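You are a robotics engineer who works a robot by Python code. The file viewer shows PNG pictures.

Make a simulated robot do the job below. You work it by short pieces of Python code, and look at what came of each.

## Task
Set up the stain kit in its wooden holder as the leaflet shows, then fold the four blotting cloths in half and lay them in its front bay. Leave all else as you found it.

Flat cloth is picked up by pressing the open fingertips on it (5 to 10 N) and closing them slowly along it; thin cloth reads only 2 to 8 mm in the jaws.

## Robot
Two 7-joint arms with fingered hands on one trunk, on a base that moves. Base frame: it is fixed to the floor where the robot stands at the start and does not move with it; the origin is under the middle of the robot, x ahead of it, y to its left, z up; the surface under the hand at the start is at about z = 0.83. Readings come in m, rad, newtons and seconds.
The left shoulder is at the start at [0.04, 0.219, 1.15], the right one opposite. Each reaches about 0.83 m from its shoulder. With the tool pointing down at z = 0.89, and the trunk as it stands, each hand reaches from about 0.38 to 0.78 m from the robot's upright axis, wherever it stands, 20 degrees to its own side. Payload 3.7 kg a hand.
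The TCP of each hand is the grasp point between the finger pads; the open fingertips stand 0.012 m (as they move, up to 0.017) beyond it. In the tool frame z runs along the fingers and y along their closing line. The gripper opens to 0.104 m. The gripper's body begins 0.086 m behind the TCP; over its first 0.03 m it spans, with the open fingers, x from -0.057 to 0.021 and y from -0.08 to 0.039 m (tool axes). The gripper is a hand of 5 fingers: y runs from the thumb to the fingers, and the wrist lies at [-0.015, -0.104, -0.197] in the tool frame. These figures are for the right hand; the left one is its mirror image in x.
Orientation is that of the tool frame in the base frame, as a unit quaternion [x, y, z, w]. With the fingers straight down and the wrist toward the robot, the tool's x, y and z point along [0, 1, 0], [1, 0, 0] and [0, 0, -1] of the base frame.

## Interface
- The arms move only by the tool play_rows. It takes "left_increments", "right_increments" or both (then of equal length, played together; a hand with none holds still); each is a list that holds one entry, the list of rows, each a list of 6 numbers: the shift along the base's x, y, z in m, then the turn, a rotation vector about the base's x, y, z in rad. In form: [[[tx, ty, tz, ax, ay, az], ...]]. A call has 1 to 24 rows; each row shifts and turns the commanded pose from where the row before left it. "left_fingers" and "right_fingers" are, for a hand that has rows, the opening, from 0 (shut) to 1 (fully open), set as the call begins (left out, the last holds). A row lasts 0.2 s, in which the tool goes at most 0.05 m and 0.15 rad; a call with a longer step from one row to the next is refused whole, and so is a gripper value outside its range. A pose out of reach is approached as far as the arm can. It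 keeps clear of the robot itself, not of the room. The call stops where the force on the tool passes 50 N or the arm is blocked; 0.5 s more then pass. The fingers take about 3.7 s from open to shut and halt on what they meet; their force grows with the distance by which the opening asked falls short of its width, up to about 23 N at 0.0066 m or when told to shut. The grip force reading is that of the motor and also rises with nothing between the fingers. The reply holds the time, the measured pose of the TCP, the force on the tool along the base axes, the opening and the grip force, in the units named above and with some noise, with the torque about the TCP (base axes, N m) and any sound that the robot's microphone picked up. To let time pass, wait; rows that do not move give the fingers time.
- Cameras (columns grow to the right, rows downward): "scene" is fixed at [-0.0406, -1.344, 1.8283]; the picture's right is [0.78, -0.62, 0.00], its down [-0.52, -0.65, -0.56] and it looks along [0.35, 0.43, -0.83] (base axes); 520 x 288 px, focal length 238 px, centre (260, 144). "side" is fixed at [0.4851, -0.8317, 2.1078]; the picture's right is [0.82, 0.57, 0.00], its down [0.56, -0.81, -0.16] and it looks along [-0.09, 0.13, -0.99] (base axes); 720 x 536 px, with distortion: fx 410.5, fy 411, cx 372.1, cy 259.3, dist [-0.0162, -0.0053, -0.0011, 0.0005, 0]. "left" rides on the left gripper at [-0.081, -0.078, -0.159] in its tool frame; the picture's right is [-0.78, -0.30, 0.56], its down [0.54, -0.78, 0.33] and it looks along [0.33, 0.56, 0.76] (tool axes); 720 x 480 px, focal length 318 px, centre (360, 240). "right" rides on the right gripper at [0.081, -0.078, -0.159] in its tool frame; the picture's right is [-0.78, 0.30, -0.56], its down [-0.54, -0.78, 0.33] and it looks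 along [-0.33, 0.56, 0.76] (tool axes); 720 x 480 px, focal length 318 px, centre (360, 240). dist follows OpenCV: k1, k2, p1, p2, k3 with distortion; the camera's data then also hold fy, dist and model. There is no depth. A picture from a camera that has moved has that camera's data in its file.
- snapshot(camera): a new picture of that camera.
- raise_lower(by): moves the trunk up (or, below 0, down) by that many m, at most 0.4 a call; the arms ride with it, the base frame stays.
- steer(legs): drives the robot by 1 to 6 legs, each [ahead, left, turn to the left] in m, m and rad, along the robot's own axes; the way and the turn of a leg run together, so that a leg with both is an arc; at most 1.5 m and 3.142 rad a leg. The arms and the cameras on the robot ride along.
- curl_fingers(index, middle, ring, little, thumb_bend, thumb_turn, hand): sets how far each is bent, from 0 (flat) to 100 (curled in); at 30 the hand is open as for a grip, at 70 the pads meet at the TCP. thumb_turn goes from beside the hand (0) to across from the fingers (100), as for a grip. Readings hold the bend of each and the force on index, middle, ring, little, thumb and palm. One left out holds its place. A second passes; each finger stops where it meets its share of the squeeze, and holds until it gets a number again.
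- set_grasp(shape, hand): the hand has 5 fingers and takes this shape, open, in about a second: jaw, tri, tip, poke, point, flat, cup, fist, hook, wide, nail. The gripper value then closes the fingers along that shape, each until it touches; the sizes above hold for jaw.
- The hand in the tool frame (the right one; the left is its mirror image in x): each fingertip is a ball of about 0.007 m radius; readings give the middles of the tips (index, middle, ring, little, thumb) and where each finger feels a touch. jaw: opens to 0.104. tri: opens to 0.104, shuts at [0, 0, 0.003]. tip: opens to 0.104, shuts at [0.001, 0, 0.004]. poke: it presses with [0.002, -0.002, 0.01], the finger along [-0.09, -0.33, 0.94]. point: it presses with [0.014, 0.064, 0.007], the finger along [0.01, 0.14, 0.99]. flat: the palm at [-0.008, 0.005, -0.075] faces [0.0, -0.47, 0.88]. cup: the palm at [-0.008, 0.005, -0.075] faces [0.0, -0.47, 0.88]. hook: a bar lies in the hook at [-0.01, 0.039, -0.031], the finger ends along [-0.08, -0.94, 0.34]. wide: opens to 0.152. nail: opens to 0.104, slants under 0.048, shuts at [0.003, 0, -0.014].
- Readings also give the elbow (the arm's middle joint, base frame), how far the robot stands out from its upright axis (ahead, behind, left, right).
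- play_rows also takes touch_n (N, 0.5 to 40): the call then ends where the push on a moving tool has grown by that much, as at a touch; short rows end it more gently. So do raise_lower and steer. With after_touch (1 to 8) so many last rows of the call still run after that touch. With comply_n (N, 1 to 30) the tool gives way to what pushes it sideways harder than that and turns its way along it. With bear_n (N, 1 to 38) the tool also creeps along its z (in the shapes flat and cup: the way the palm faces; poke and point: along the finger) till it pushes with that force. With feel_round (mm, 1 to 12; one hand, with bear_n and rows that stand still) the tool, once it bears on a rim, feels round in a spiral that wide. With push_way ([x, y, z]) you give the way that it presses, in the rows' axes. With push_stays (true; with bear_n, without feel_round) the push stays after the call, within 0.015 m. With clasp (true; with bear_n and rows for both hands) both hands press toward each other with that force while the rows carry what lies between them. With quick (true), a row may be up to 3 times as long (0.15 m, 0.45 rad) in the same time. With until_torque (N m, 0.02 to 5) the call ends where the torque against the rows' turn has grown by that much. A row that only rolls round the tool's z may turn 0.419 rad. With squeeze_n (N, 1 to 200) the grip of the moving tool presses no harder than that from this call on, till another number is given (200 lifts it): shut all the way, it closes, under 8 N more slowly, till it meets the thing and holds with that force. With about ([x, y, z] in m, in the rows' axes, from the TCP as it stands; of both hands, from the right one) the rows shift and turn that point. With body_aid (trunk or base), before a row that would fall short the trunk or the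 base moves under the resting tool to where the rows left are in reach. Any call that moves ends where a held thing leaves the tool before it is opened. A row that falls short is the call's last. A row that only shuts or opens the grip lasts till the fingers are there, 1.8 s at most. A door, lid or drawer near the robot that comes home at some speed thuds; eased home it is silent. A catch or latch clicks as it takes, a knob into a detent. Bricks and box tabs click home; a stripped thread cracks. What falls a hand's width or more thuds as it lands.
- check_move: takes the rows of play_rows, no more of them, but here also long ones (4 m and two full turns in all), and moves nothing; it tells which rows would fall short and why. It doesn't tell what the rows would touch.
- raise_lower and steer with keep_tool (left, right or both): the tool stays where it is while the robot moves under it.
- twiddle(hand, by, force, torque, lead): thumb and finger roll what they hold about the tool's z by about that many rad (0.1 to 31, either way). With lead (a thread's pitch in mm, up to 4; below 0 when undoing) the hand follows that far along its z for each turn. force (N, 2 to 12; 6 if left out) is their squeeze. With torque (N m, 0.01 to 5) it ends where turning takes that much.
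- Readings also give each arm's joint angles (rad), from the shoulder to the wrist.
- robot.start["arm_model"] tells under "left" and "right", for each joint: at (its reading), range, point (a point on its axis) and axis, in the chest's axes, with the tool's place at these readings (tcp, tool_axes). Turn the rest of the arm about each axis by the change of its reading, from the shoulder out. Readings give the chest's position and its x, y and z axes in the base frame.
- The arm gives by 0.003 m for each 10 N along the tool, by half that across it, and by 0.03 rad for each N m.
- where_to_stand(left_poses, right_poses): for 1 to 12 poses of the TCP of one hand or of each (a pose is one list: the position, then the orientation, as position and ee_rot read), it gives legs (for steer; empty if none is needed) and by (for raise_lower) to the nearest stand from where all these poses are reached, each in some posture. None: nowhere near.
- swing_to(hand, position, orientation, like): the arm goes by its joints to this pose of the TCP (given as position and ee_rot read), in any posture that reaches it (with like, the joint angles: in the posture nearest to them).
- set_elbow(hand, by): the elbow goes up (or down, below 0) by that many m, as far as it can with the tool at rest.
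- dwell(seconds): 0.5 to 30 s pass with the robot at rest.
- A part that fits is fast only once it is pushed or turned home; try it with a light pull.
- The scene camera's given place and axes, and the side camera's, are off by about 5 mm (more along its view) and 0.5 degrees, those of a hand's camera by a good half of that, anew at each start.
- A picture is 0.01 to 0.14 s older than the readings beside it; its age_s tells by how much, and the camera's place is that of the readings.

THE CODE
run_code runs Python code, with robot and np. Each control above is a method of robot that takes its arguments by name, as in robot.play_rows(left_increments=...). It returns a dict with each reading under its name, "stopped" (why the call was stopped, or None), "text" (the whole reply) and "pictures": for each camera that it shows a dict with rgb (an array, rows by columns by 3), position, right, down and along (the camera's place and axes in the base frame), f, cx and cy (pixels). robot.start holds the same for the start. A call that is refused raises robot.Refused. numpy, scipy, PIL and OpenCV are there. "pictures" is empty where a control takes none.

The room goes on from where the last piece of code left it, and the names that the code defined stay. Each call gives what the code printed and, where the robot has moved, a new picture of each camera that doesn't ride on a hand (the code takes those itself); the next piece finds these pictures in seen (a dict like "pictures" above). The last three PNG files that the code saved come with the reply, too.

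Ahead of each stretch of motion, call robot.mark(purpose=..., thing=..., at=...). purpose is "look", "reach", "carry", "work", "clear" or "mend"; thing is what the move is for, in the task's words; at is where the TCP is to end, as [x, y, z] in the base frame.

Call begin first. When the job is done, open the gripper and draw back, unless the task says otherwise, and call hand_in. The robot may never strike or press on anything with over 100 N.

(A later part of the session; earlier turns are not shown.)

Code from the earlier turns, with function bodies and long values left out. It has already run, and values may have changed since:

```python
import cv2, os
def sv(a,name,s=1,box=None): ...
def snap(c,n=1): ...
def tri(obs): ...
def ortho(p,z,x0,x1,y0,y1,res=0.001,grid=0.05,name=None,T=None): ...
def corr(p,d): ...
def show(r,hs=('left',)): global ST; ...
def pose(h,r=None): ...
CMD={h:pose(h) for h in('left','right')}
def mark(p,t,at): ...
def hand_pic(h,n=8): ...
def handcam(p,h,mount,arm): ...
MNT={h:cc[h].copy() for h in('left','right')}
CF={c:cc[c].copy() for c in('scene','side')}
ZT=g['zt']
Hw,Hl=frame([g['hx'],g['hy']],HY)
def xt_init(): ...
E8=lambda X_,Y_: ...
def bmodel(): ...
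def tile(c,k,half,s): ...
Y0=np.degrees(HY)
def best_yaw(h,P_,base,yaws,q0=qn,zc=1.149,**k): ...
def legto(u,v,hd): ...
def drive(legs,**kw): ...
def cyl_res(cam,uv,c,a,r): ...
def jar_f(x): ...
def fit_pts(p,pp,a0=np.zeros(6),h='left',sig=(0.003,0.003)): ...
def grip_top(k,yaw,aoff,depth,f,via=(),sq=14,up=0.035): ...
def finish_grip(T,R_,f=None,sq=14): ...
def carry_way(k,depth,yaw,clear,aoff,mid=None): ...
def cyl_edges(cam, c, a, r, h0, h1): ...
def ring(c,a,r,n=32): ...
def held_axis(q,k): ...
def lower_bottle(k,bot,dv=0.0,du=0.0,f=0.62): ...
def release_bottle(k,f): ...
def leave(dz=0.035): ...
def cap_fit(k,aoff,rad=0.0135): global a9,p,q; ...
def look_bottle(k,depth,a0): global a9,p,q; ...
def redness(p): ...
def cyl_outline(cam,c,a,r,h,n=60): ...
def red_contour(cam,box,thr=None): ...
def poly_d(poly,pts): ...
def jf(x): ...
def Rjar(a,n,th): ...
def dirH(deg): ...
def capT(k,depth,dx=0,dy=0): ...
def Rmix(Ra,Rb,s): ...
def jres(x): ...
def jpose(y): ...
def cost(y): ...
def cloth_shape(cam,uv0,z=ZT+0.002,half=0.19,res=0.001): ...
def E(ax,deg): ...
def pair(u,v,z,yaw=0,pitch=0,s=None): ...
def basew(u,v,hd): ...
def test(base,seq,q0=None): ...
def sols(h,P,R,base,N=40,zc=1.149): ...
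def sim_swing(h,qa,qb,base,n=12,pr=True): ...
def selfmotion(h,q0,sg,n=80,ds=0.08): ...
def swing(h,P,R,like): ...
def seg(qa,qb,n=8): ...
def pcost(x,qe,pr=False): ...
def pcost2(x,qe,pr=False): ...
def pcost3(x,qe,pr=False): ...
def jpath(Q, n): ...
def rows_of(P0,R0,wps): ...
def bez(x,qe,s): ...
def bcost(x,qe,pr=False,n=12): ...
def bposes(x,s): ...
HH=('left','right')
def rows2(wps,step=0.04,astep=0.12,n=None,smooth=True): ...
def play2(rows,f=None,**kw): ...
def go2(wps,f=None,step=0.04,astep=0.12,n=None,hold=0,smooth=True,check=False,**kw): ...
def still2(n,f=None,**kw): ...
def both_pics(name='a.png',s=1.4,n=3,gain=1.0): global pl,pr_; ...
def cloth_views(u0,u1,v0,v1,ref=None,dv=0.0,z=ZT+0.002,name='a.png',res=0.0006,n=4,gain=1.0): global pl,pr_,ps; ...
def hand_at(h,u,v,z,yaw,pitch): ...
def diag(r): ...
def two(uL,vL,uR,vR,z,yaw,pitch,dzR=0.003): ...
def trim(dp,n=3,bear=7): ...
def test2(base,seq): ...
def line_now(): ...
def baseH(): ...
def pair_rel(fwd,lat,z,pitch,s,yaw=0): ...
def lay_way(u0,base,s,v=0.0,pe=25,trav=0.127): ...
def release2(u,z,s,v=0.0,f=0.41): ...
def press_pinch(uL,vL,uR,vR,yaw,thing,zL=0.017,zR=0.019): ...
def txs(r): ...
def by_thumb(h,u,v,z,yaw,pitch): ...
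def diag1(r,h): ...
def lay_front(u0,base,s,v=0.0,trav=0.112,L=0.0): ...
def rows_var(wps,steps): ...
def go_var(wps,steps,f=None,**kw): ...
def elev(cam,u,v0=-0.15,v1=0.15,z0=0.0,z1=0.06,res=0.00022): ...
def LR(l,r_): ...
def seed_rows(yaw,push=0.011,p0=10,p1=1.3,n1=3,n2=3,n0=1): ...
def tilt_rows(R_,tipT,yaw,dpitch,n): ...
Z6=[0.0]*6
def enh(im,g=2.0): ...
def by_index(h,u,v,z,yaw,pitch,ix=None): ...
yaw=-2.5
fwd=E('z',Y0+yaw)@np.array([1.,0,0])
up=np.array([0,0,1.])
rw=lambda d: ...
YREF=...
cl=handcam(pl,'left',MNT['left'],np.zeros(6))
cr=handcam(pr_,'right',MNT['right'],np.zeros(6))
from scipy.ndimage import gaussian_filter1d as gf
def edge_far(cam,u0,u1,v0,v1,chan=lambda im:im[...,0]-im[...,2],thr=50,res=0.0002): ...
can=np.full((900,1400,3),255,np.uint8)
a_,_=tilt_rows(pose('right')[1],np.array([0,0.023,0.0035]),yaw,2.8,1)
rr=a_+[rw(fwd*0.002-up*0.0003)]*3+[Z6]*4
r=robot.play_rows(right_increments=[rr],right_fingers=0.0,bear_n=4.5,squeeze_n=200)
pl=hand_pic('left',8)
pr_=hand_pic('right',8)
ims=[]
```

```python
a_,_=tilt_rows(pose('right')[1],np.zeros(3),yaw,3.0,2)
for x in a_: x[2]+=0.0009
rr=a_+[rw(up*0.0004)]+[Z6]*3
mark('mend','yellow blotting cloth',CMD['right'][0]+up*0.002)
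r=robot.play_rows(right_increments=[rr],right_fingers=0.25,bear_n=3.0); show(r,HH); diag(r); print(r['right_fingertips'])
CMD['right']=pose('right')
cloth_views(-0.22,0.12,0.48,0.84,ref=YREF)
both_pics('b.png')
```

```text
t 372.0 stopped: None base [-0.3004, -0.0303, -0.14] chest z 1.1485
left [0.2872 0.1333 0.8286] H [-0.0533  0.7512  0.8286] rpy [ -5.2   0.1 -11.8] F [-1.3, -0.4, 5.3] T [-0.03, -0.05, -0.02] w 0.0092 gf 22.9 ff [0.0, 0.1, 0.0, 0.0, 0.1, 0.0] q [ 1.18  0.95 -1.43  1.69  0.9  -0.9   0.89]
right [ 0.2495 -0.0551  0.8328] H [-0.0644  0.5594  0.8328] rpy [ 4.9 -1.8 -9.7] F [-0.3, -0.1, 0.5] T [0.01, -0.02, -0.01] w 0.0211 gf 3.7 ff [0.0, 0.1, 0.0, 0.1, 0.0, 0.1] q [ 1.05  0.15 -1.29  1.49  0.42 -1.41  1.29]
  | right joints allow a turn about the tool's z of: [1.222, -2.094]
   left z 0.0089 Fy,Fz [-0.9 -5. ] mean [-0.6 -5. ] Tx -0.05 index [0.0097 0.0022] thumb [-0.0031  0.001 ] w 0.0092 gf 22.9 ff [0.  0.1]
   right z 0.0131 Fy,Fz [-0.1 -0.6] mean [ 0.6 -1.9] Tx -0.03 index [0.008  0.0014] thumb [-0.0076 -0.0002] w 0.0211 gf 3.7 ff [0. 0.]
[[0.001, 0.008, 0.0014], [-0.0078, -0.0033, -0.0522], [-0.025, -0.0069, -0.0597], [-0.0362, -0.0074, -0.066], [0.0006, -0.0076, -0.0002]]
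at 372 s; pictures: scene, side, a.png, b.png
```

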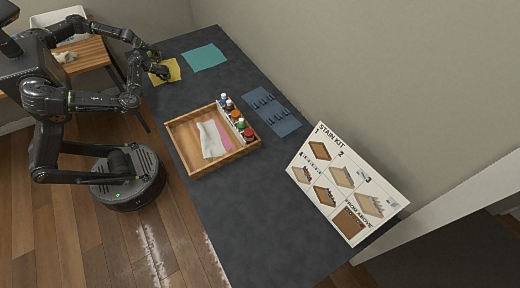

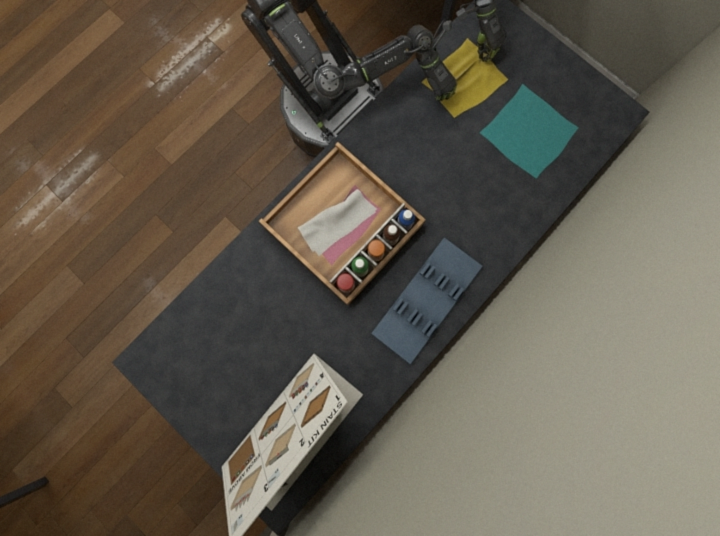

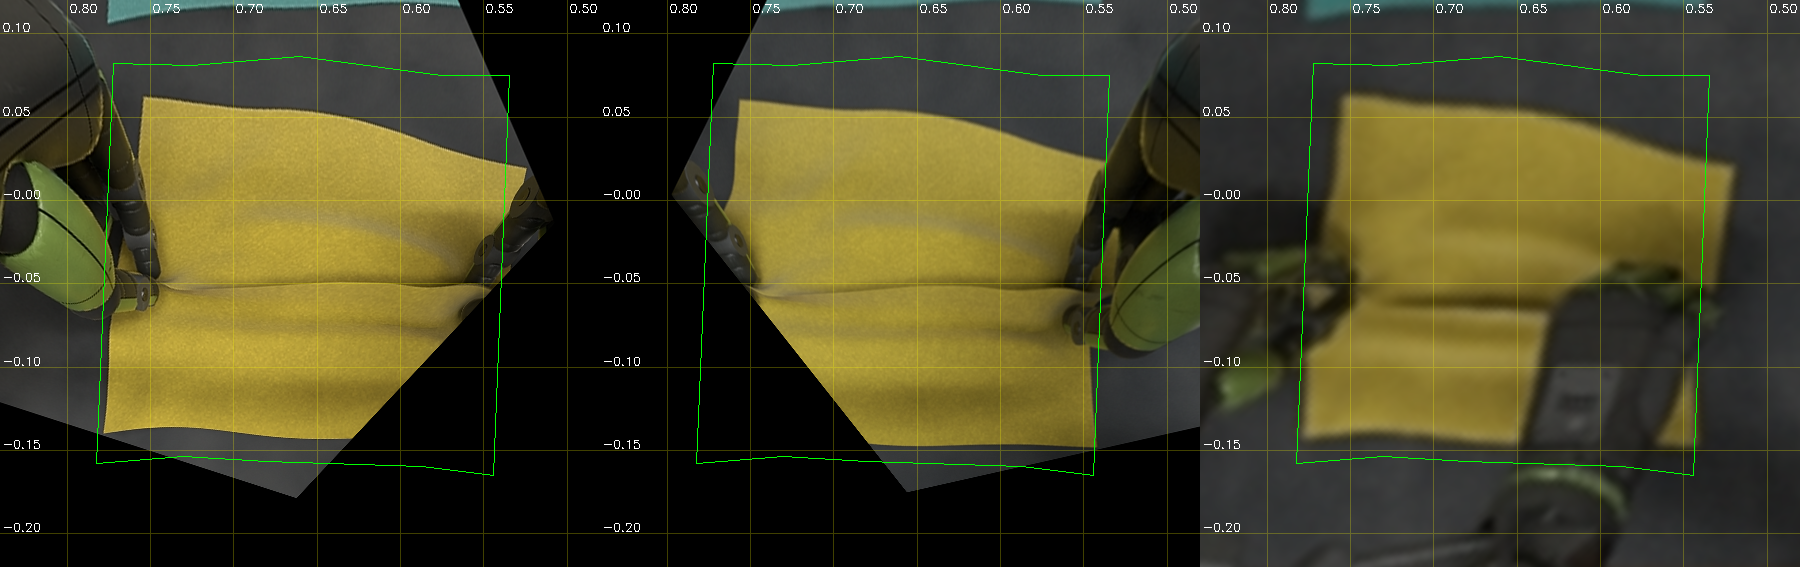

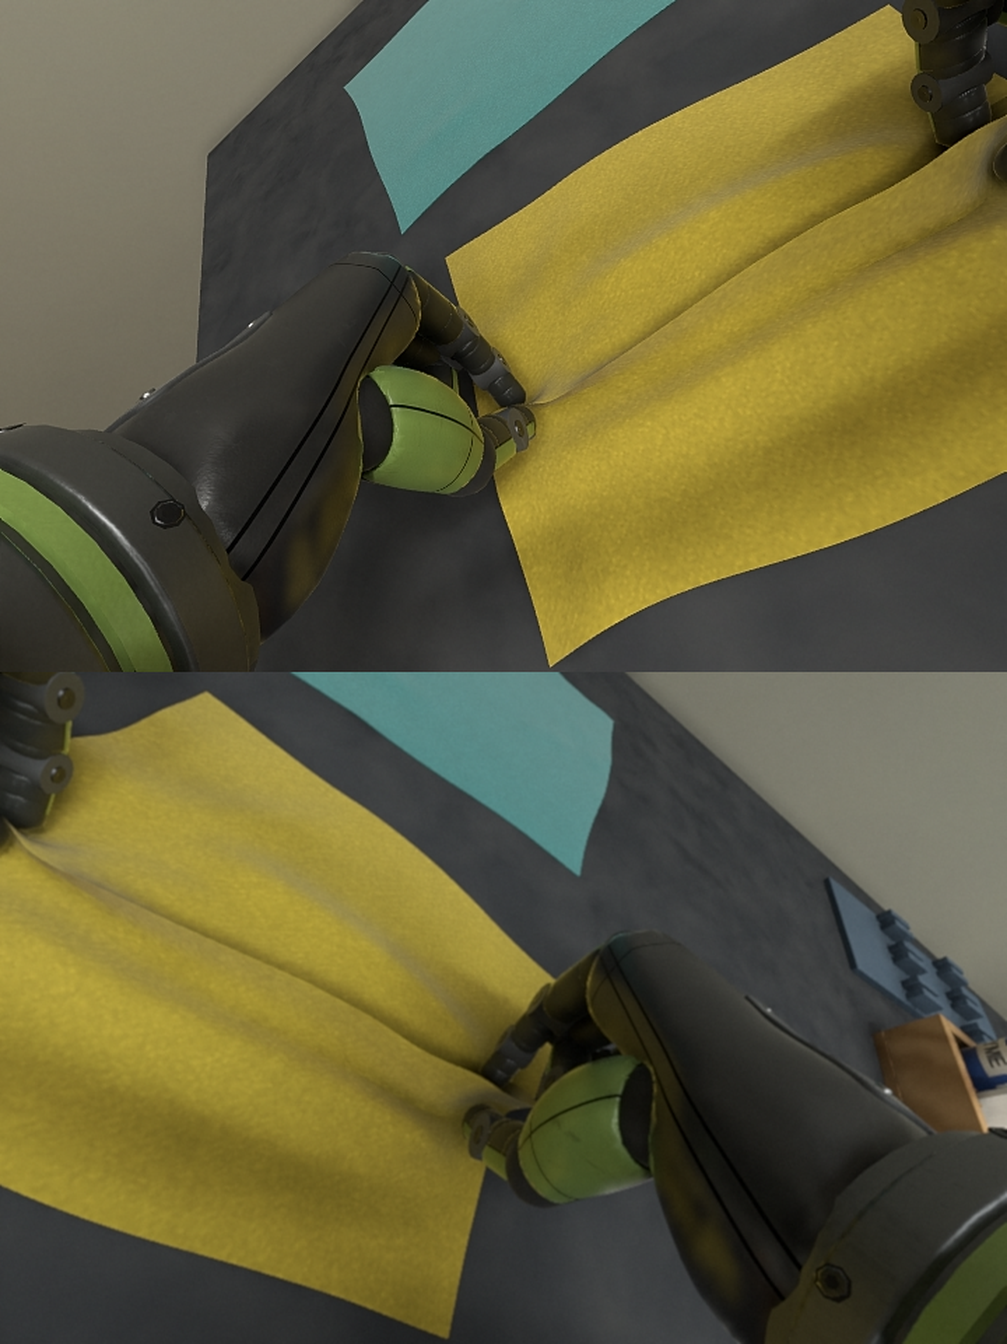

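```python
mark('work','yellow blotting cloth',CMD['right'][0])
r=robot.play_rows(right_increments=[[rw(fwd*0.001),rw(fwd*0.001),Z6,Z6]],right_fingers=0.0,squeeze_n=15); show(r,HH); diag(r); print(r['right_fingertips'],r['left_fingertips'])
CMD['right']=pose('right')
both_pics('b.png')
```

```text
t 373.2 stopped: None base [-0.3004, -0.0303, -0.14] chest z 1.1485
left [0.2871 0.1334 0.8286] H [-0.0534  0.7513  0.8286] rpy [ -5.2   0.1 -11.8] F [-0.9, -0.8, 5.4] T [-0.03, -0.02, -0.02] w 0.0092 gf 22.5 ff [0.1, 0.1, 0.0, 0.0, 0.0, 0.1] q [ 1.18  0.95 -1.43  1.69  0.89 -0.9   0.89]
right [ 0.2507 -0.056   0.8335] H [-0.0631  0.5587  0.8335] rpy [ 5.1 -1.8 -9.7] F [-0.7, 0.4, 1.0] T [0.02, 0.0, 0.0] w 0.0118 gf 15.1 ff [0.1, 0.0, 0.1, 0.0, 0.0, 0.0] q [ 1.05  0.15 -1.28  1.49  0.42 -1.41  1.29]
  | right joints allow a turn about the tool's z of: [1.222, -2.094]
   left z 0.0089 Fy,Fz [-0.4 -5.1] mean [-0.6 -4.9] Tx -0.02 index [0.0097 0.0022] thumb [-0.0031  0.001 ] w 0.0092 gf 22.5 ff [0.1 0. ]
   right z 0.0138 Fy,Fz [-0.5 -1.1] mean [-0.6 -0.9] Tx -0.01 index [0.007  0.0019] thumb [-0.008  0.001] w 0.0118 gf 15.1 ff [0.1 0. ]
[[0.0022, 0.007, 0.0019], [-0.0088, -0.0017, -0.0577], [-0.0248, -0.0042, -0.0653], [-0.0372, -0.006, -0.0701], [0.0004, -0.008, 0.001]] [[-0.0016, 0.0097, 0.0022], [0.0089, -0.0019, -0.0592], [0.025, -0.0047, -0.0662], [0.0374, -0.0059, -0.0714], [-0.0017, -0.0031, 0.001]]
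at 373 s; pictures: scene, side, b.png
```

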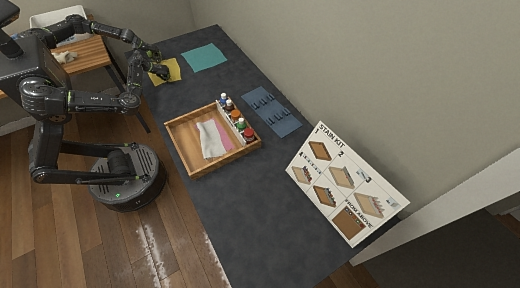

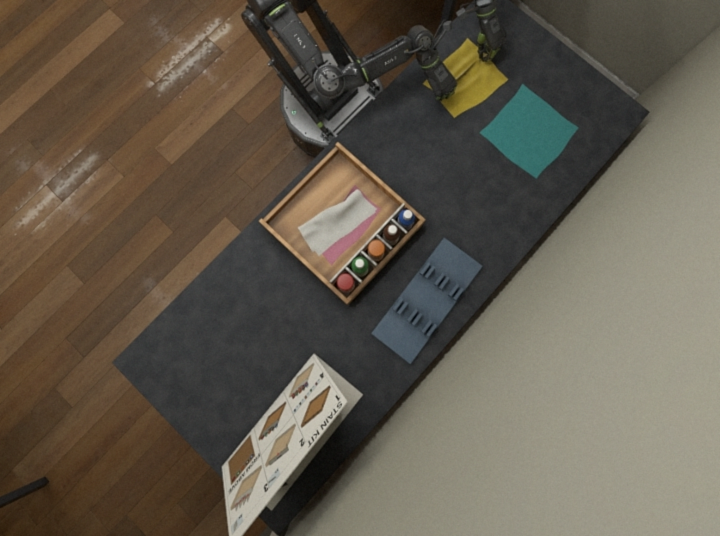

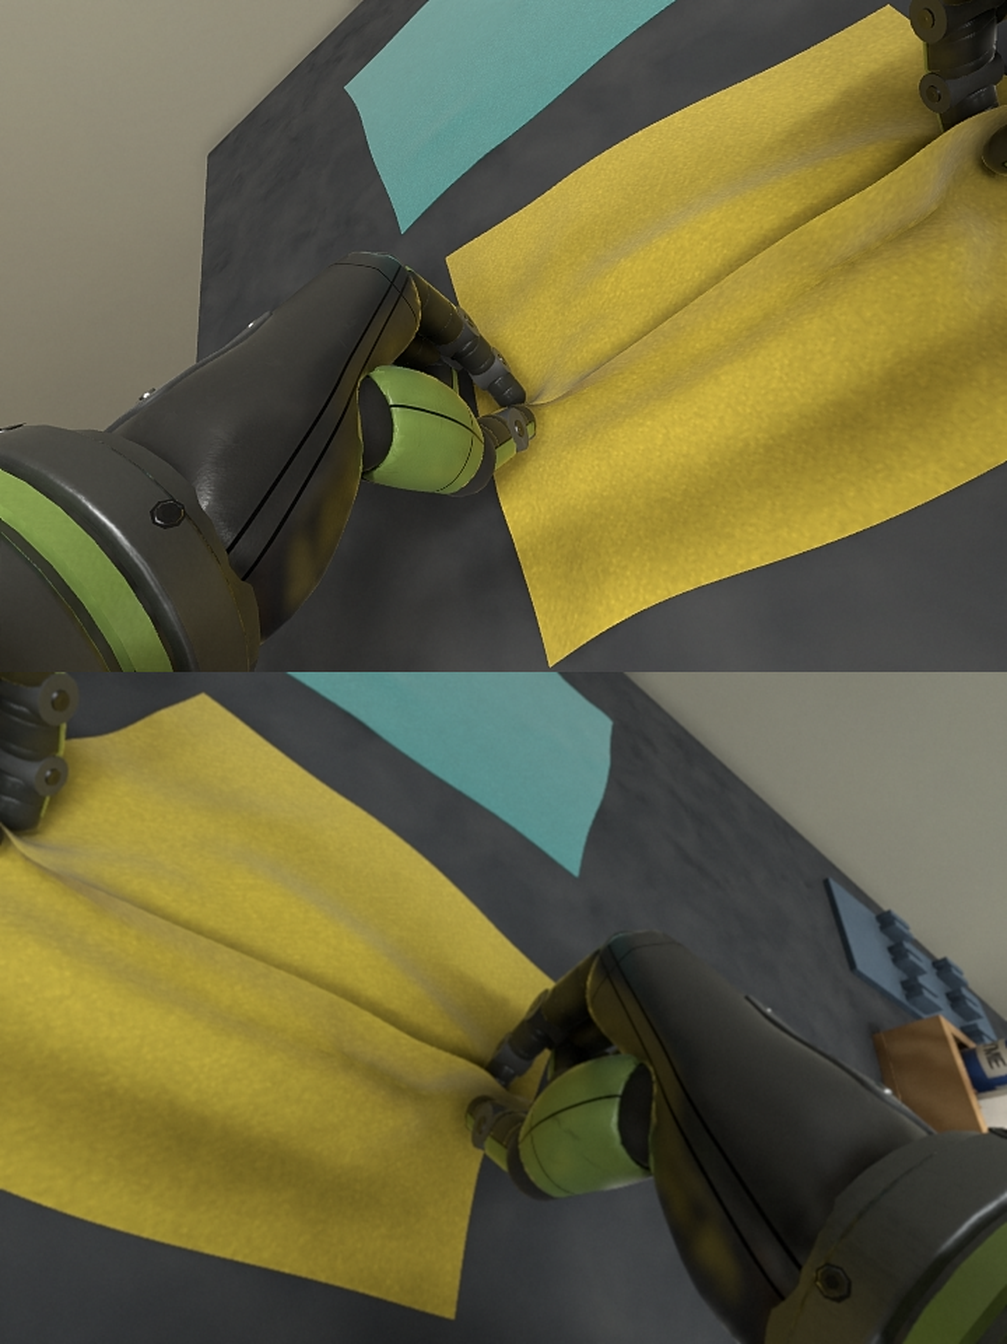

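```python
lat=E('z',Y0+yaw)@np.array([0,1.,0])
dz=[0.004,0.006,0.008,0.012,0.016,0.02,0.024,0.026,0.026,0.022,0.014,0.006]
rows={h:[rw(up*(z+(0.0008 if (h=='left' and i<3) else 0))+lat*(0.0003 if 2<=i<6 else 0)*sg) for i,z in enumerate(dz)] for h,sg in(('left',1),('right',-1))}
mark('carry','yellow blotting cloth',CMD['left'][0]+up*sum(dz))
r=play2(rows,f=0.0,squeeze_n=15); diag(r)
for h in HH: CMD[h]=pose(h)
print(line_now())
both_pics('b.png')
sc=snap('scene',6); sd=snap('side',6)
sv(np.hstack([cv2.resize(np.array(sc['rgb']).astype(np.uint8)[20:110,120:210],(720,720),interpolation=cv2.INTER_CUBIC),cv2.resize(np.array(sd['rgb']).astype(np.uint8)[0:140,390:530],(720,720),interpolation=cv2.INTER_CUBIC)]),'a.png')
```

```text
t 376.7 stopped: None base [-0.3004, -0.0303, -0.14] chest z 1.1486
left [0.2872 0.1362 1.0115] H [-0.0537  0.7541  1.0115] rpy [ -5.3   0.4 -11.7] F [-0.1, -0.3, -0.2] T [0.02, -0.02, 0.02] w 0.0078 gf 15.1 ff [0.0, 0.0, 0.0, 0.0, 0.0, 0.0] q [ 1.5   0.97 -1.28  1.76  1.21 -1.27  0.76]
right [ 0.2515 -0.0568  1.0172] H [-0.0621  0.558   1.0172] rpy [ 4.9 -1.9 -9.3] F [-0.1, 0.2, -0.4] T [-0.01, -0.04, -0.04] w 0.0092 gf 15.2 ff [0.1, 0.0, 0.1, 0.0, 0.0, 0.1] q [ 1.37  0.12 -1.11  1.56  0.69 -1.71  1.2 ]
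  | left joints allow a turn about the tool's z of: [2.094, -2.443] | right joints allow a turn about the tool's z of: [1.396, -2.269]
   left z 0.1918 Fy,Fz [0.3 0.4] mean [0.3 0.4] Tx -0.01 index [0.01   0.0043] thumb [-0.003   0.0014] w 0.0078 gf 15.1 ff [0. 0.]
   right z 0.1975 Fy,Fz [0.1 0.3] mean [0.1 0.3] Tx -0.06 index [0.0075 0.0033] thumb [-0.008   0.0022] w 0.0092 gf 15.2 ff [0.1 0. ]
(array([-0.0579,  0.656 ,  0.1946]), np.float64(-2.4751750444663996), np.float64(0.09813700881930319))
at 377 s; pictures: scene, side, b.png, a.png
```

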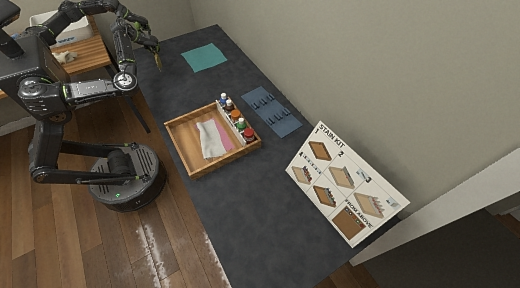

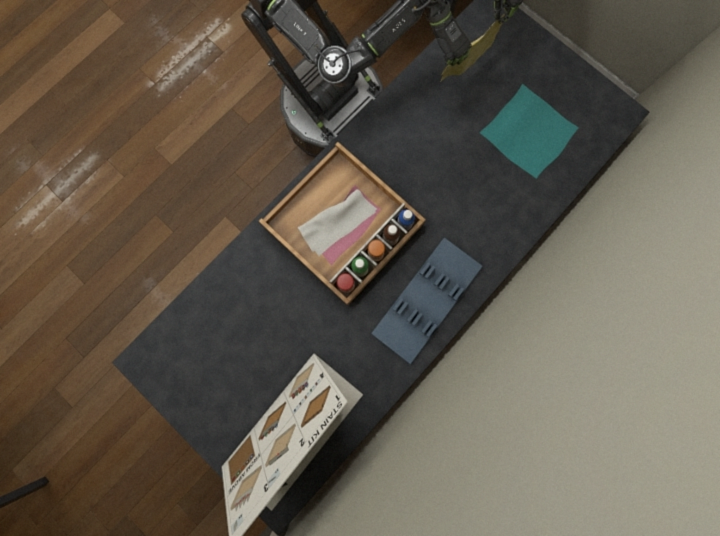

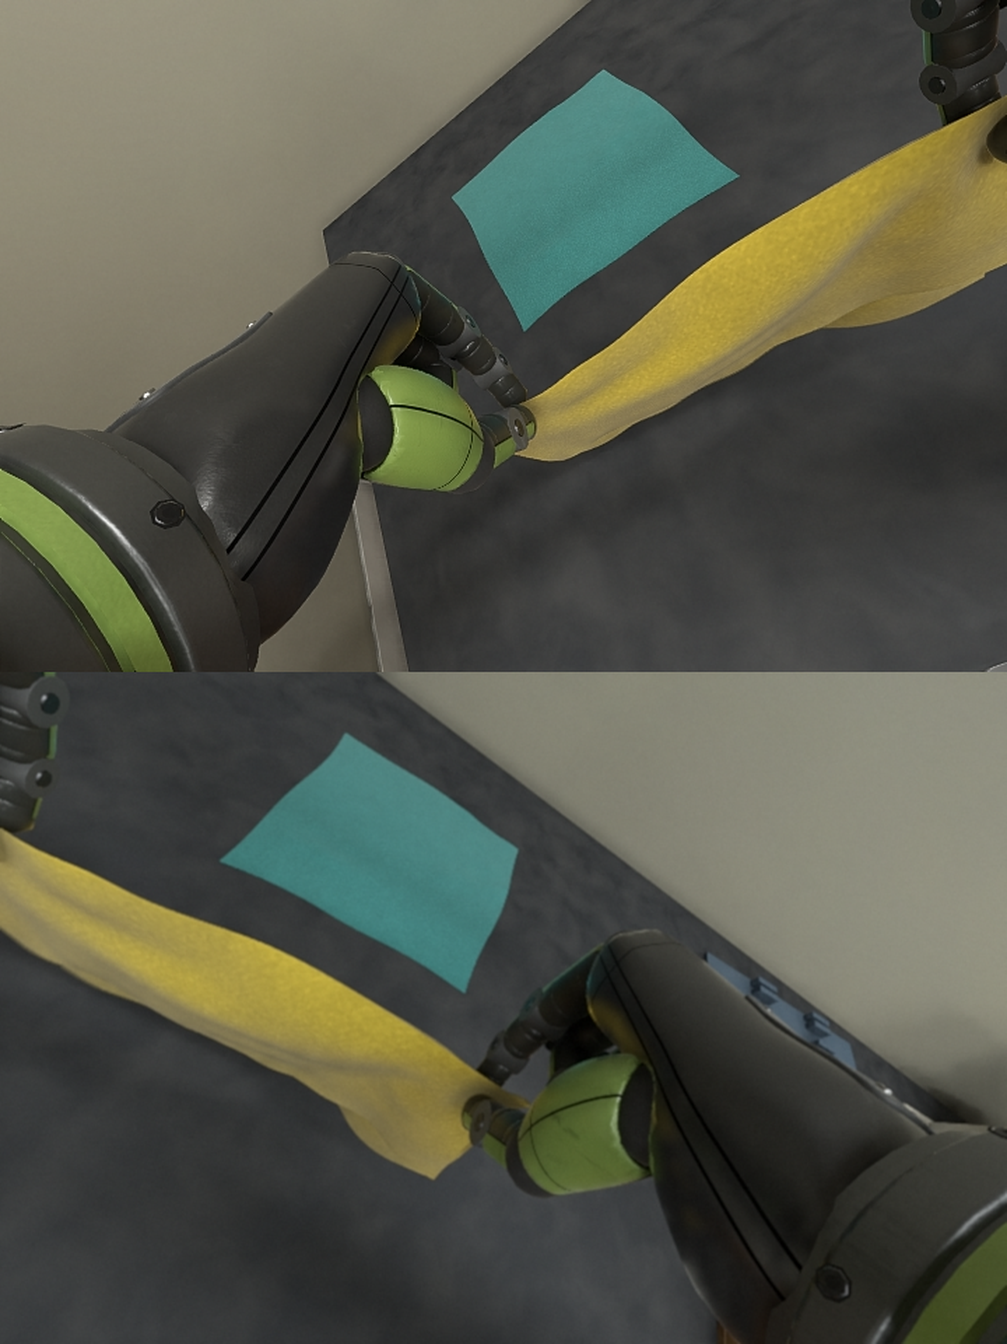

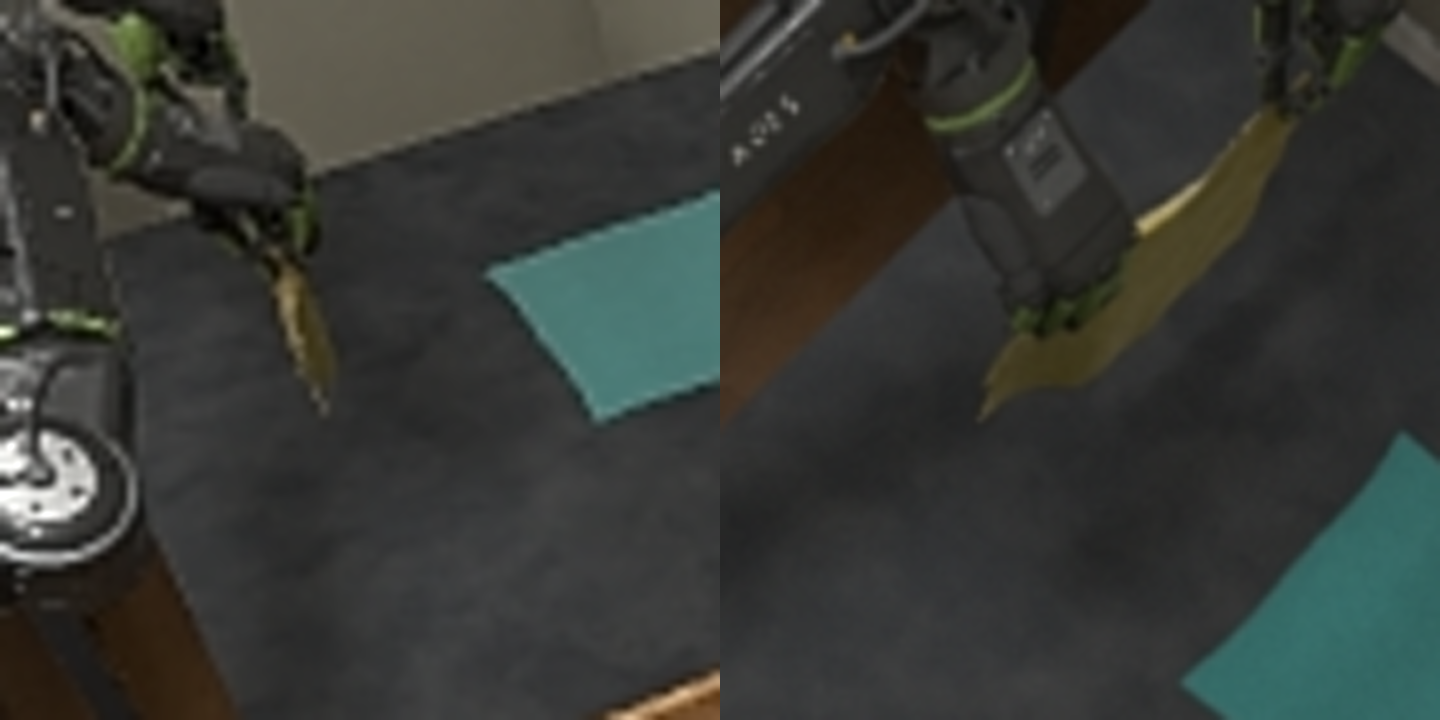

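```python
pl=hand_pic('left',8); pr_=hand_pic('right',8); ps=corr(snap('side',8),CF['side']); pc=corr(snap('scene',8),CF['scene'])
cl=handcam(pl,'left',MNT['left'],np.zeros(6)); cr=handcam(pr_,'right',MNT['right'],np.zeros(6))
for obs in ([(cr,311.4,362.1),(ps,440.2,81.9)],[(cr,311.4,362.1),(pc,160.6,71.9)],[(ps,440.2,81.9),(pc,160.6,71.9)]):
    x=tri(obs); x=x[0] if isinstance(x,tuple) else x; print(Hl(x)-[0,0,ZT])
ims=[]
for p_,box in((pl,(540,100,720,280)),(pr_,(200,230,380,410))):
    x0,y0,x1,y1=box; im=enh(np.array(p_['rgb']),2.5)[y0:y1,x0:x1]
    ims.append(cv2.resize(im,(900,900),interpolation=cv2.INTER_CUBIC))
sv(np.hstack(ims),'b.png')
```

```text
[-0.076   0.5325  0.0929]
[-0.0773  0.5312  0.0908]
[-0.0772  0.5374  0.086 ]
at 377 s; pictures: b.png
```

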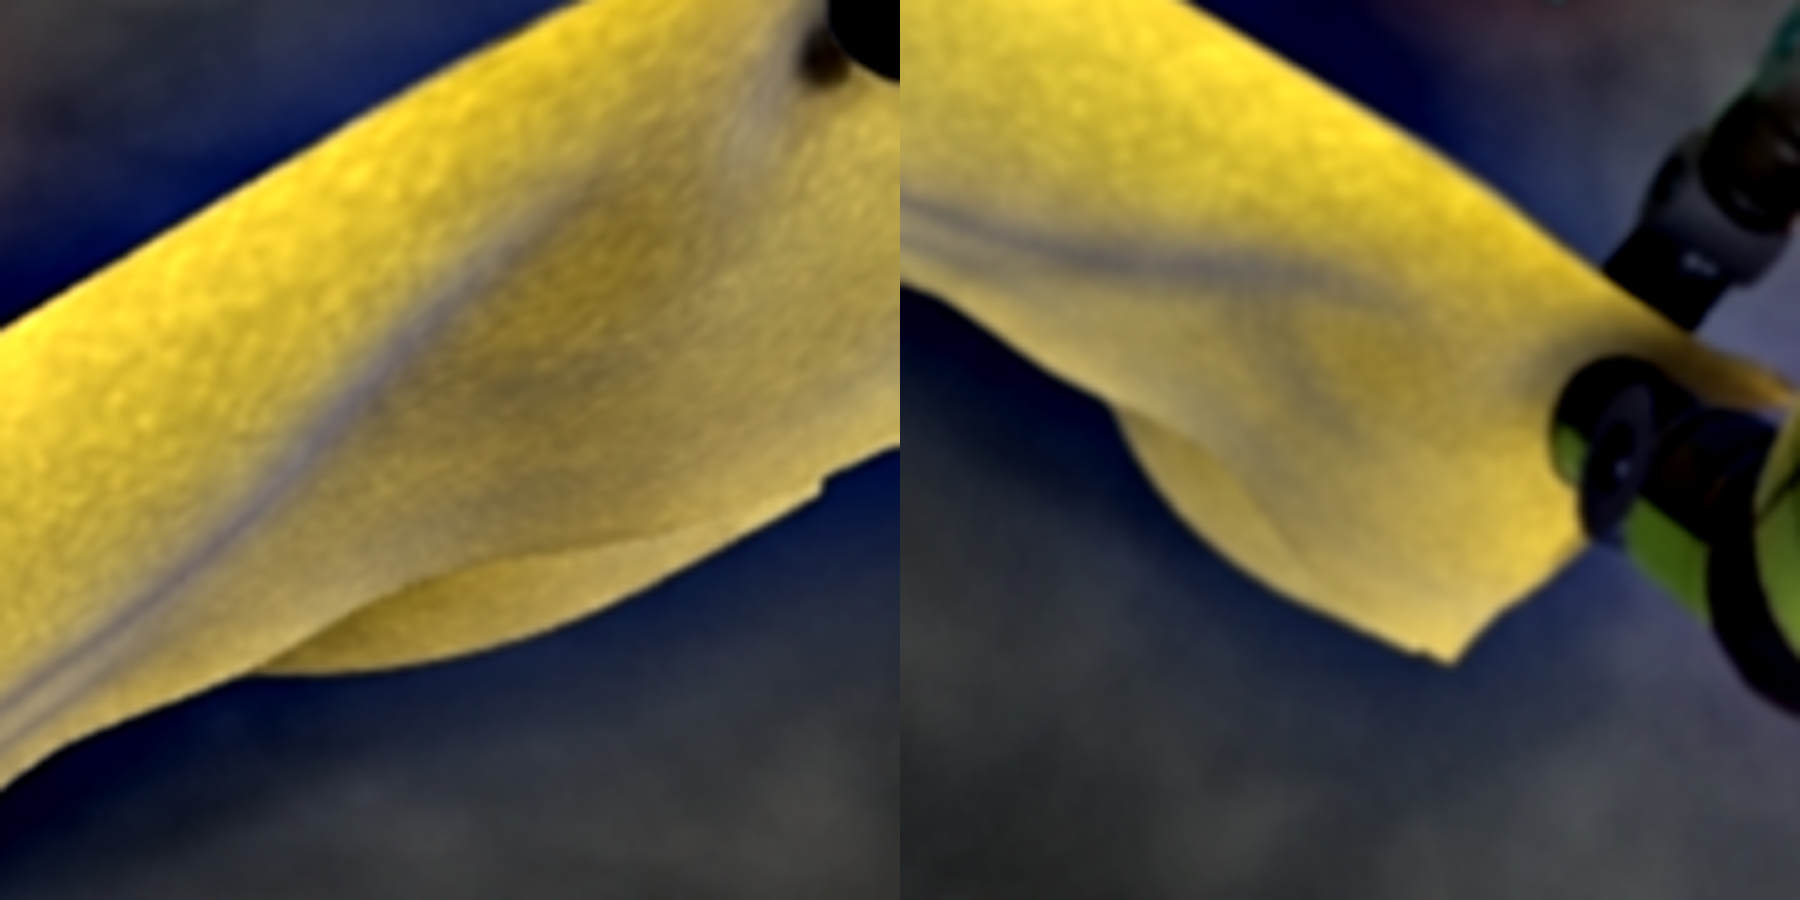

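```python
for obs in ([(cr,304,361),(cl,704.4,198)],[(cr,310,363),(cl,704.4,198)],[(cr,304,361),(ps,440.2,81.9),(pc,160.6,71.9)],[(cr,310,363),(ps,440.2,81.9),(pc,160.6,71.9)]):
    x,e=tri(obs); print(Hl(x)-[0,0,ZT],e)
# project vertical-plane views: plane through the pinch line, shifted
c0,yw,s_=line_now()
def Tplane(off):
    d=np.array([-np.sin(np.radians(yw)),np.cos(np.radians(yw))]); n=np.array([d[1],-d[0]])
    def T(W):
        z=W[...,0]; l=W[...,1]; H=np.stack([c0[0]+d[0]*l+n[0]*off,c0[1]+d[1]*l+n[1]*off,z+ZT],-1); return Hw(H)
    return T
ims=[ortho(cam,0,0.04,0.23,-0.15,0.15,0.0005,0.02,T=Tplane(off)) for cam,off in((cl,-0.004),(cr,-0.004),(ps,0.004))]
sv(np.hstack(ims),'a.png')
```

```text
[-0.0731  0.5325  0.0751] [array([ 0.7, -1.5]), array([1.6, 1.5])]
[-0.0668  0.5175  0.0487] [array([ 0.5, -1. ]), array([1.1, 1. ])]
[-0.0772  0.5366  0.0868] [array([-0.2, -0.2]), array([-0.1, -0.1]), array([ 0.1, -0. ])]
[-0.077   0.533   0.0903] [array([-0.9, -1.2]), array([-0.6,  0.1]), array([ 0.1, -0.2])]
at 377 s; pictures: a.png
```

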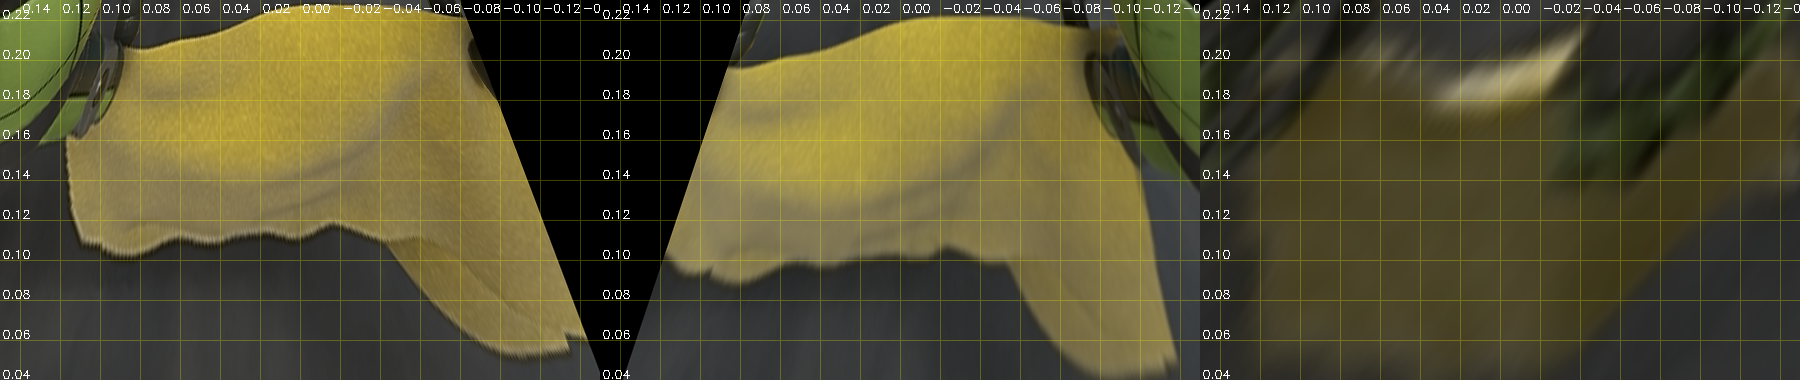

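```python
s=0.098
def lay_S(u0,s,v=0.0):
    pts=[(u0+0.002,0.150,0),(u0,0.126,0),(u0+0.020,0.107,-2),(u0+0.002,0.099,-2),(u0+0.004,0.092,-3),(u0+0.022,0.077,-6),(u0+0.052,0.058,-10),(u0+0.088,0.042,-15)]
    return [pair(u,v,z,0,p_,s) for u,z,p_ in pts]
Wc=pair_rel(0.465,-0.145,0.195,0,s)
test2(basew(-0.612,0.507,0),[('now',dict(CMD)),('carry',Wc)])
L_=lay_S(-0.15,s)
test2(basew(-0.61,0.145,0),[('c',pair(-0.145,0,0.195,0,0,s))]+[(str(i),w) for i,w in enumerate(L_)])
go2([Wc],step=0.04,check=True)
```

```text
left now e0.000 m0.75 q4 1.72 elz 0.32 | carry e0.000 m0.47 q4 1.83 elz 0.37
right now e0.000 m0.53 q4 1.52 elz 0.37 | carry e0.000 m0.39 q4 2.12 elz 0.35
left c e0.000 m0.55 q4 1.83 elz 0.41 | 0 e0.000 m0.58 q4 1.86 elz 0.38 | 1 e0.000 m0.58 q4 1.87 elz 0.35 | 2 e0.000 m0.59 q4 1.77 elz 0.33 | 3 e0.000 m0.57 q4 1.83 elz 0.32 | 4 e0.000 m0.57 q4 1.81 elz 0.31 | 5 e0.000 m0.59 q4 1.70 elz 0.30 | 6 e0.000 m0.60 q4 1.51 elz 0.28 | 7 e0.000 m0.52 q4 1.23 elz 0.27
right c e0.000 m0.39 q4 2.12 elz 0.31 | 0 e0.000 m0.36 q4 2.15 elz 0.30 | 1 e0.000 m0.35 q4 2.16 elz 0.30 | 2 e0.000 m0.38 q4 2.05 elz 0.29 | 3 e0.000 m0.39 q4 2.12 elz 0.29 | 4 e0.000 m0.40 q4 2.10 elz 0.28 | 5 e0.000 m0.45 q4 1.98 elz 0.27 | 6 e0.000 m0.58 q4 1.78 elz 0.27 | 7 e0.000 m0.78 q4 1.52 elz 0.26
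9 every row is in reach
left fingertips at the last pose, as now bent (base frame): [[0.163, -0.146, 1.013], [0.154, -0.128, 1.073], [0.154, -0.111, 1.079], [0.154, -0.099, 1.083], [0.151, -0.142, 1.013]]
right fingertips at the last pose, as now bent (base frame): [[0.133, -0.332, 1.012], [0.122, -0.349, 1.072], [0.118, -0.366, 1.078], [0.114, -0.378, 1.081], [0.118, -0.333, 1.013]]
at 377 s; pictures: scene, side
```

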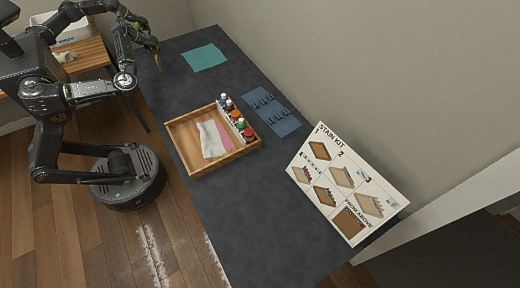

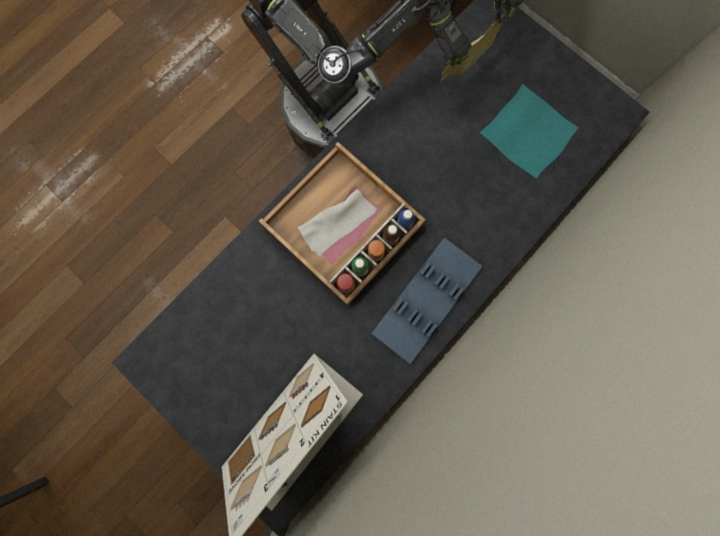

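```python
s=0.097
Wc=pair_rel(0.465,-0.145,0.195,0,s)
mark('carry','yellow blotting cloth',pair(-0.145,0,0.195,0,0,s)['left'][0])
r=go2([Wc],step=0.035); diag(r)
if not r['stopped']:
    r=drive([legto(-0.61,0.145,0)]); diag(r)
print(line_now())
both_pics('b.png')
```

```text
t 380.6 stopped: None base [-0.3004, -0.0303, -0.14] chest z 1.1459
left [ 0.1531 -0.1433  1.0159] H [-0.1475  0.4586  1.0159] rpy [-4.7  0.1 -9.2] F [-0.2, 0.1, -0.3] T [-0.04, -0.03, -0.01] w 0.0074 gf 15.2 ff [0.0, 0.0, 0.1, 0.0, 0.0, 0.0] q [ 1.6   0.24 -1.39  1.86  1.   -1.67  1.55]
right [ 0.1252 -0.3356  1.0143] H [-0.1484  0.2643  1.0143] rpy [ 4.6 -0.1 -7.1] F [-0.2, -0.2, 0.0] T [0.04, -0.02, 0.01] w 0.0092 gf 14.7 ff [0.1, 0.0, 0.0, 0.0, 0.1, 0.0] q [ 1.17  1.08 -0.85  2.15  1.12 -1.53  0.93]
  | left joints allow a turn about the tool's z of: [3.491, -2.094] | right joints allow a turn about the tool's z of: [2.443, -3.665]
   left z 0.1962 Fy,Fz [0.1 0.5] mean [0.1 0.5] Tx -0.03 index [0.01   0.0043] thumb [-0.003   0.0014] w 0.0074 gf 15.2 ff [0. 0.]
   right z 0.1946 Fy,Fz [ 0.  -0.1] mean [ 0.  -0.1] Tx -0.02 index [0.0075 0.0033] thumb [-0.008   0.0022] w 0.0092 gf 14.7 ff [0.1 0.1]
t 383.3 stopped: None base [-0.3479, -0.3857, -0.143] chest z 1.146
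left [ 0.1037 -0.5009  1.016 ] H [-0.1467  0.0976  1.016 ] rpy [-4.8  0.2 -9.4] F [0.1, 0.5, -0.4] T [-0.1, 0.0, -0.03] w 0.0074 gf 14.8 ff [0.0, 0.1, 0.1, 0.1, 0.0, 0.1] q [ 1.6   0.24 -1.39  1.86  1.   -1.67  1.55]
right [ 0.0755 -0.692   1.0154] H [-0.148  -0.0955  1.0154] rpy [ 5.  -0.2 -7.5] F [-0.2, -0.2, -0.4] T [0.06, -0.04, 0.02] w 0.0092 gf 15.1 ff [0.0, 0.0, 0.1, 0.0, 0.1, 0.1] q [ 1.17  1.08 -0.85  2.15  1.12 -1.52  0.93]
   base in H [-0.6099  0.1488] -0.2
   left z 0.1963 Fy,Fz [0.3 0.6] mean [0.3 0.6] Tx -0.01 index [0.01   0.0043] thumb [-0.003   0.0014] w 0.0074 gf 14.8 ff [0. 0.]
   right z 0.1957 Fy,Fz [0.  0.3] mean [0.  0.3] Tx -0.04 index [0.0075 0.0033] thumb [-0.008   0.0022] w 0.0092 gf 15.1 ff [0.  0.1]
(array([-0.1473,  0.001 ,  0.196 ]), np.float64(-0.3897604299642219), np.float64(0.09658474258390916))
at 383 s; pictures: scene, side, b.png
```

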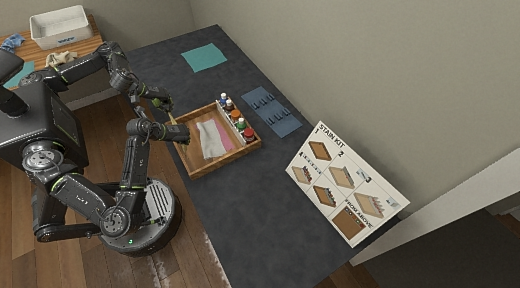

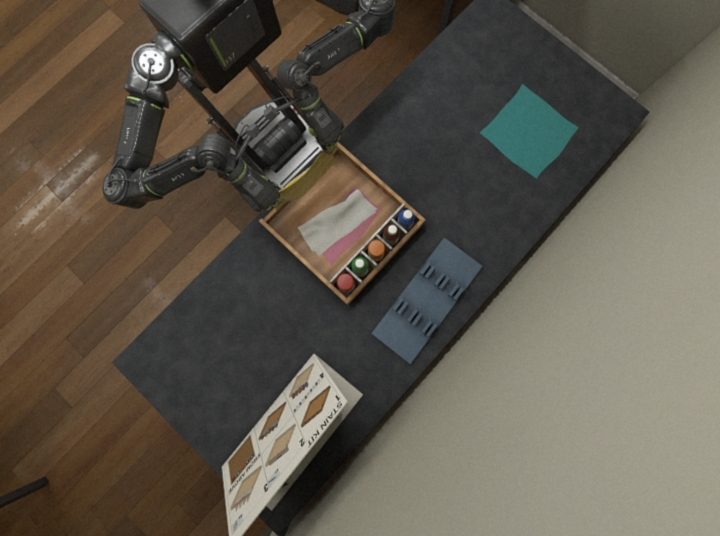

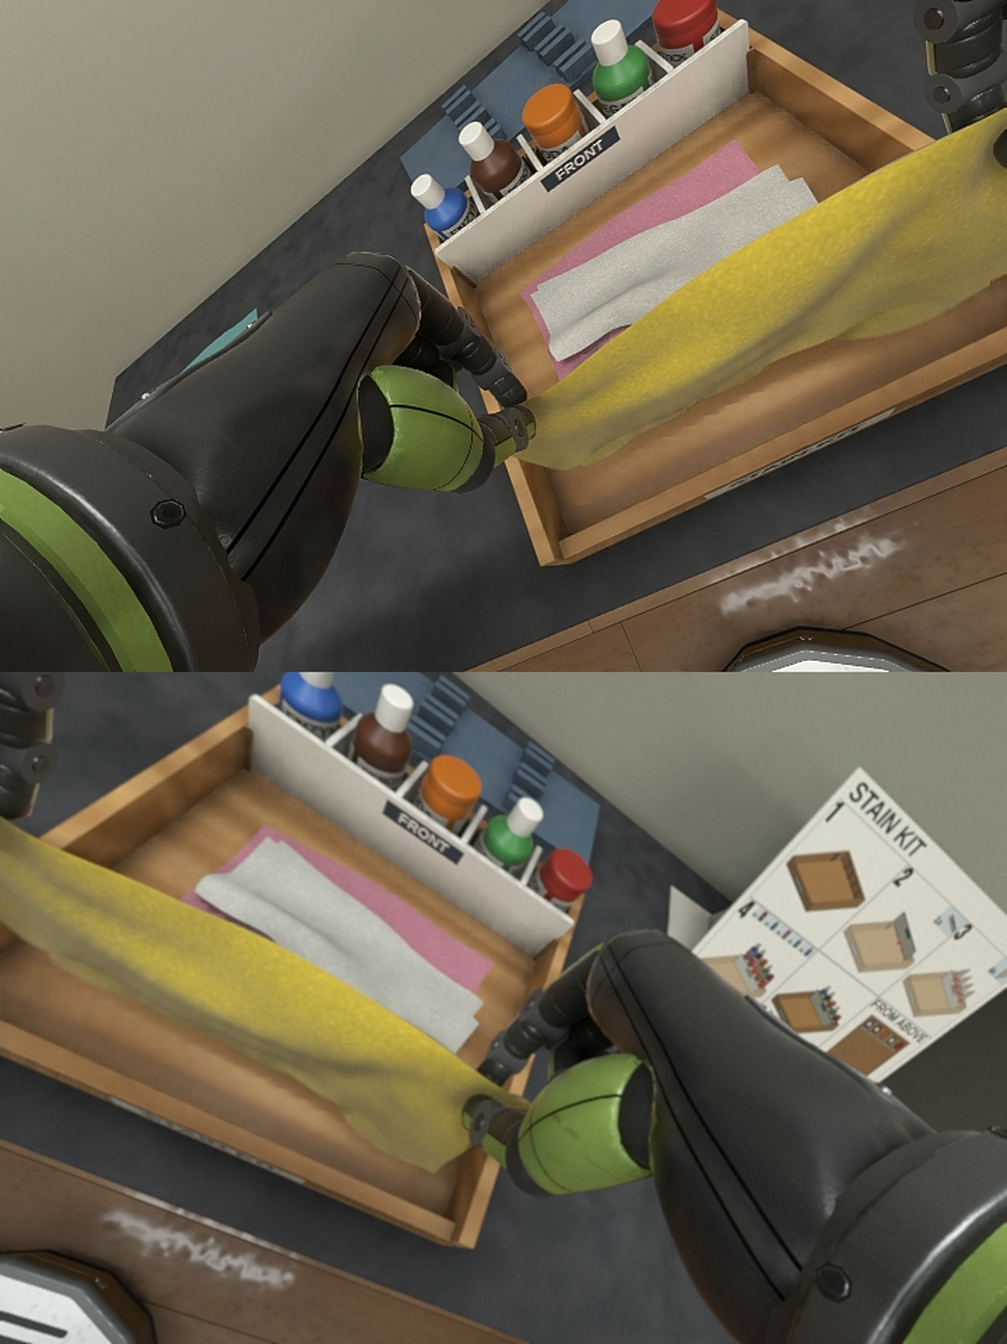

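```python
u0=-0.153
L_=[pair(u0+0.002,0,0.150,0,0,s),pair(u0,0,0.129,0,0,s),pair(u0+0.024,0,0.106,0,-2,s)]
mark('carry','yellow blotting cloth',pair(u0+0.09,0,0.042,0,-15,s)['left'][0])
r=go_var(L_,[0.022,0.014,0.011]); diag(r)
both_pics('b.png')
cloth_views(-0.21,0.09,-0.18,0.18,z=ZT+0.010)
```

```text
t 386.2 stopped: None base [-0.348, -0.3859, -0.143] chest z 1.1462
left [ 0.1208 -0.5052  0.9255] H [-0.1291  0.0958  0.9255] rpy [-4.9  1.9 -9.1] F [-0.1, 0.3, 0.0] T [-0.06, 0.0, -0.02] w 0.0074 gf 15.1 ff [0.1, 0.0, 0.0, 0.0, 0.1, 0.1] q [ 1.46  0.25 -1.51  1.79  0.86 -1.52  1.56]
right [ 0.0935 -0.6979  0.9256] H [-0.1293 -0.0989  0.9256] rpy [ 5.1  1.8 -6.7] F [-0.1, -0.2, 0.1] T [0.03, -0.01, 0.0] w 0.0092 gf 14.5 ff [0.1, 0.0, 0.0, 0.0, 0.1, 0.1] q [ 0.98  1.06 -0.93  2.07  0.96 -1.34  0.9 ]
  | left joints allow a turn about the tool's z of: [2.967, -2.094] | right joints allow a turn about the tool's z of: [2.269, -3.491]
   left z 0.1058 Fy,Fz [0.2 0.2] mean [0.2 0.2] Tx -0.0 index [0.01   0.0043] thumb [-0.003   0.0014] w 0.0074 gf 15.1 ff [0.1 0.1]
   right z 0.1059 Fy,Fz [ 0.1 -0.2] mean [ 0.1 -0.2] Tx -0.02 index [0.0075 0.0033] thumb [-0.008   0.0022] w 0.0092 gf 14.5 ff [0.1 0.1]
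at 386 s; pictures: scene, side, b.png, a.png
```

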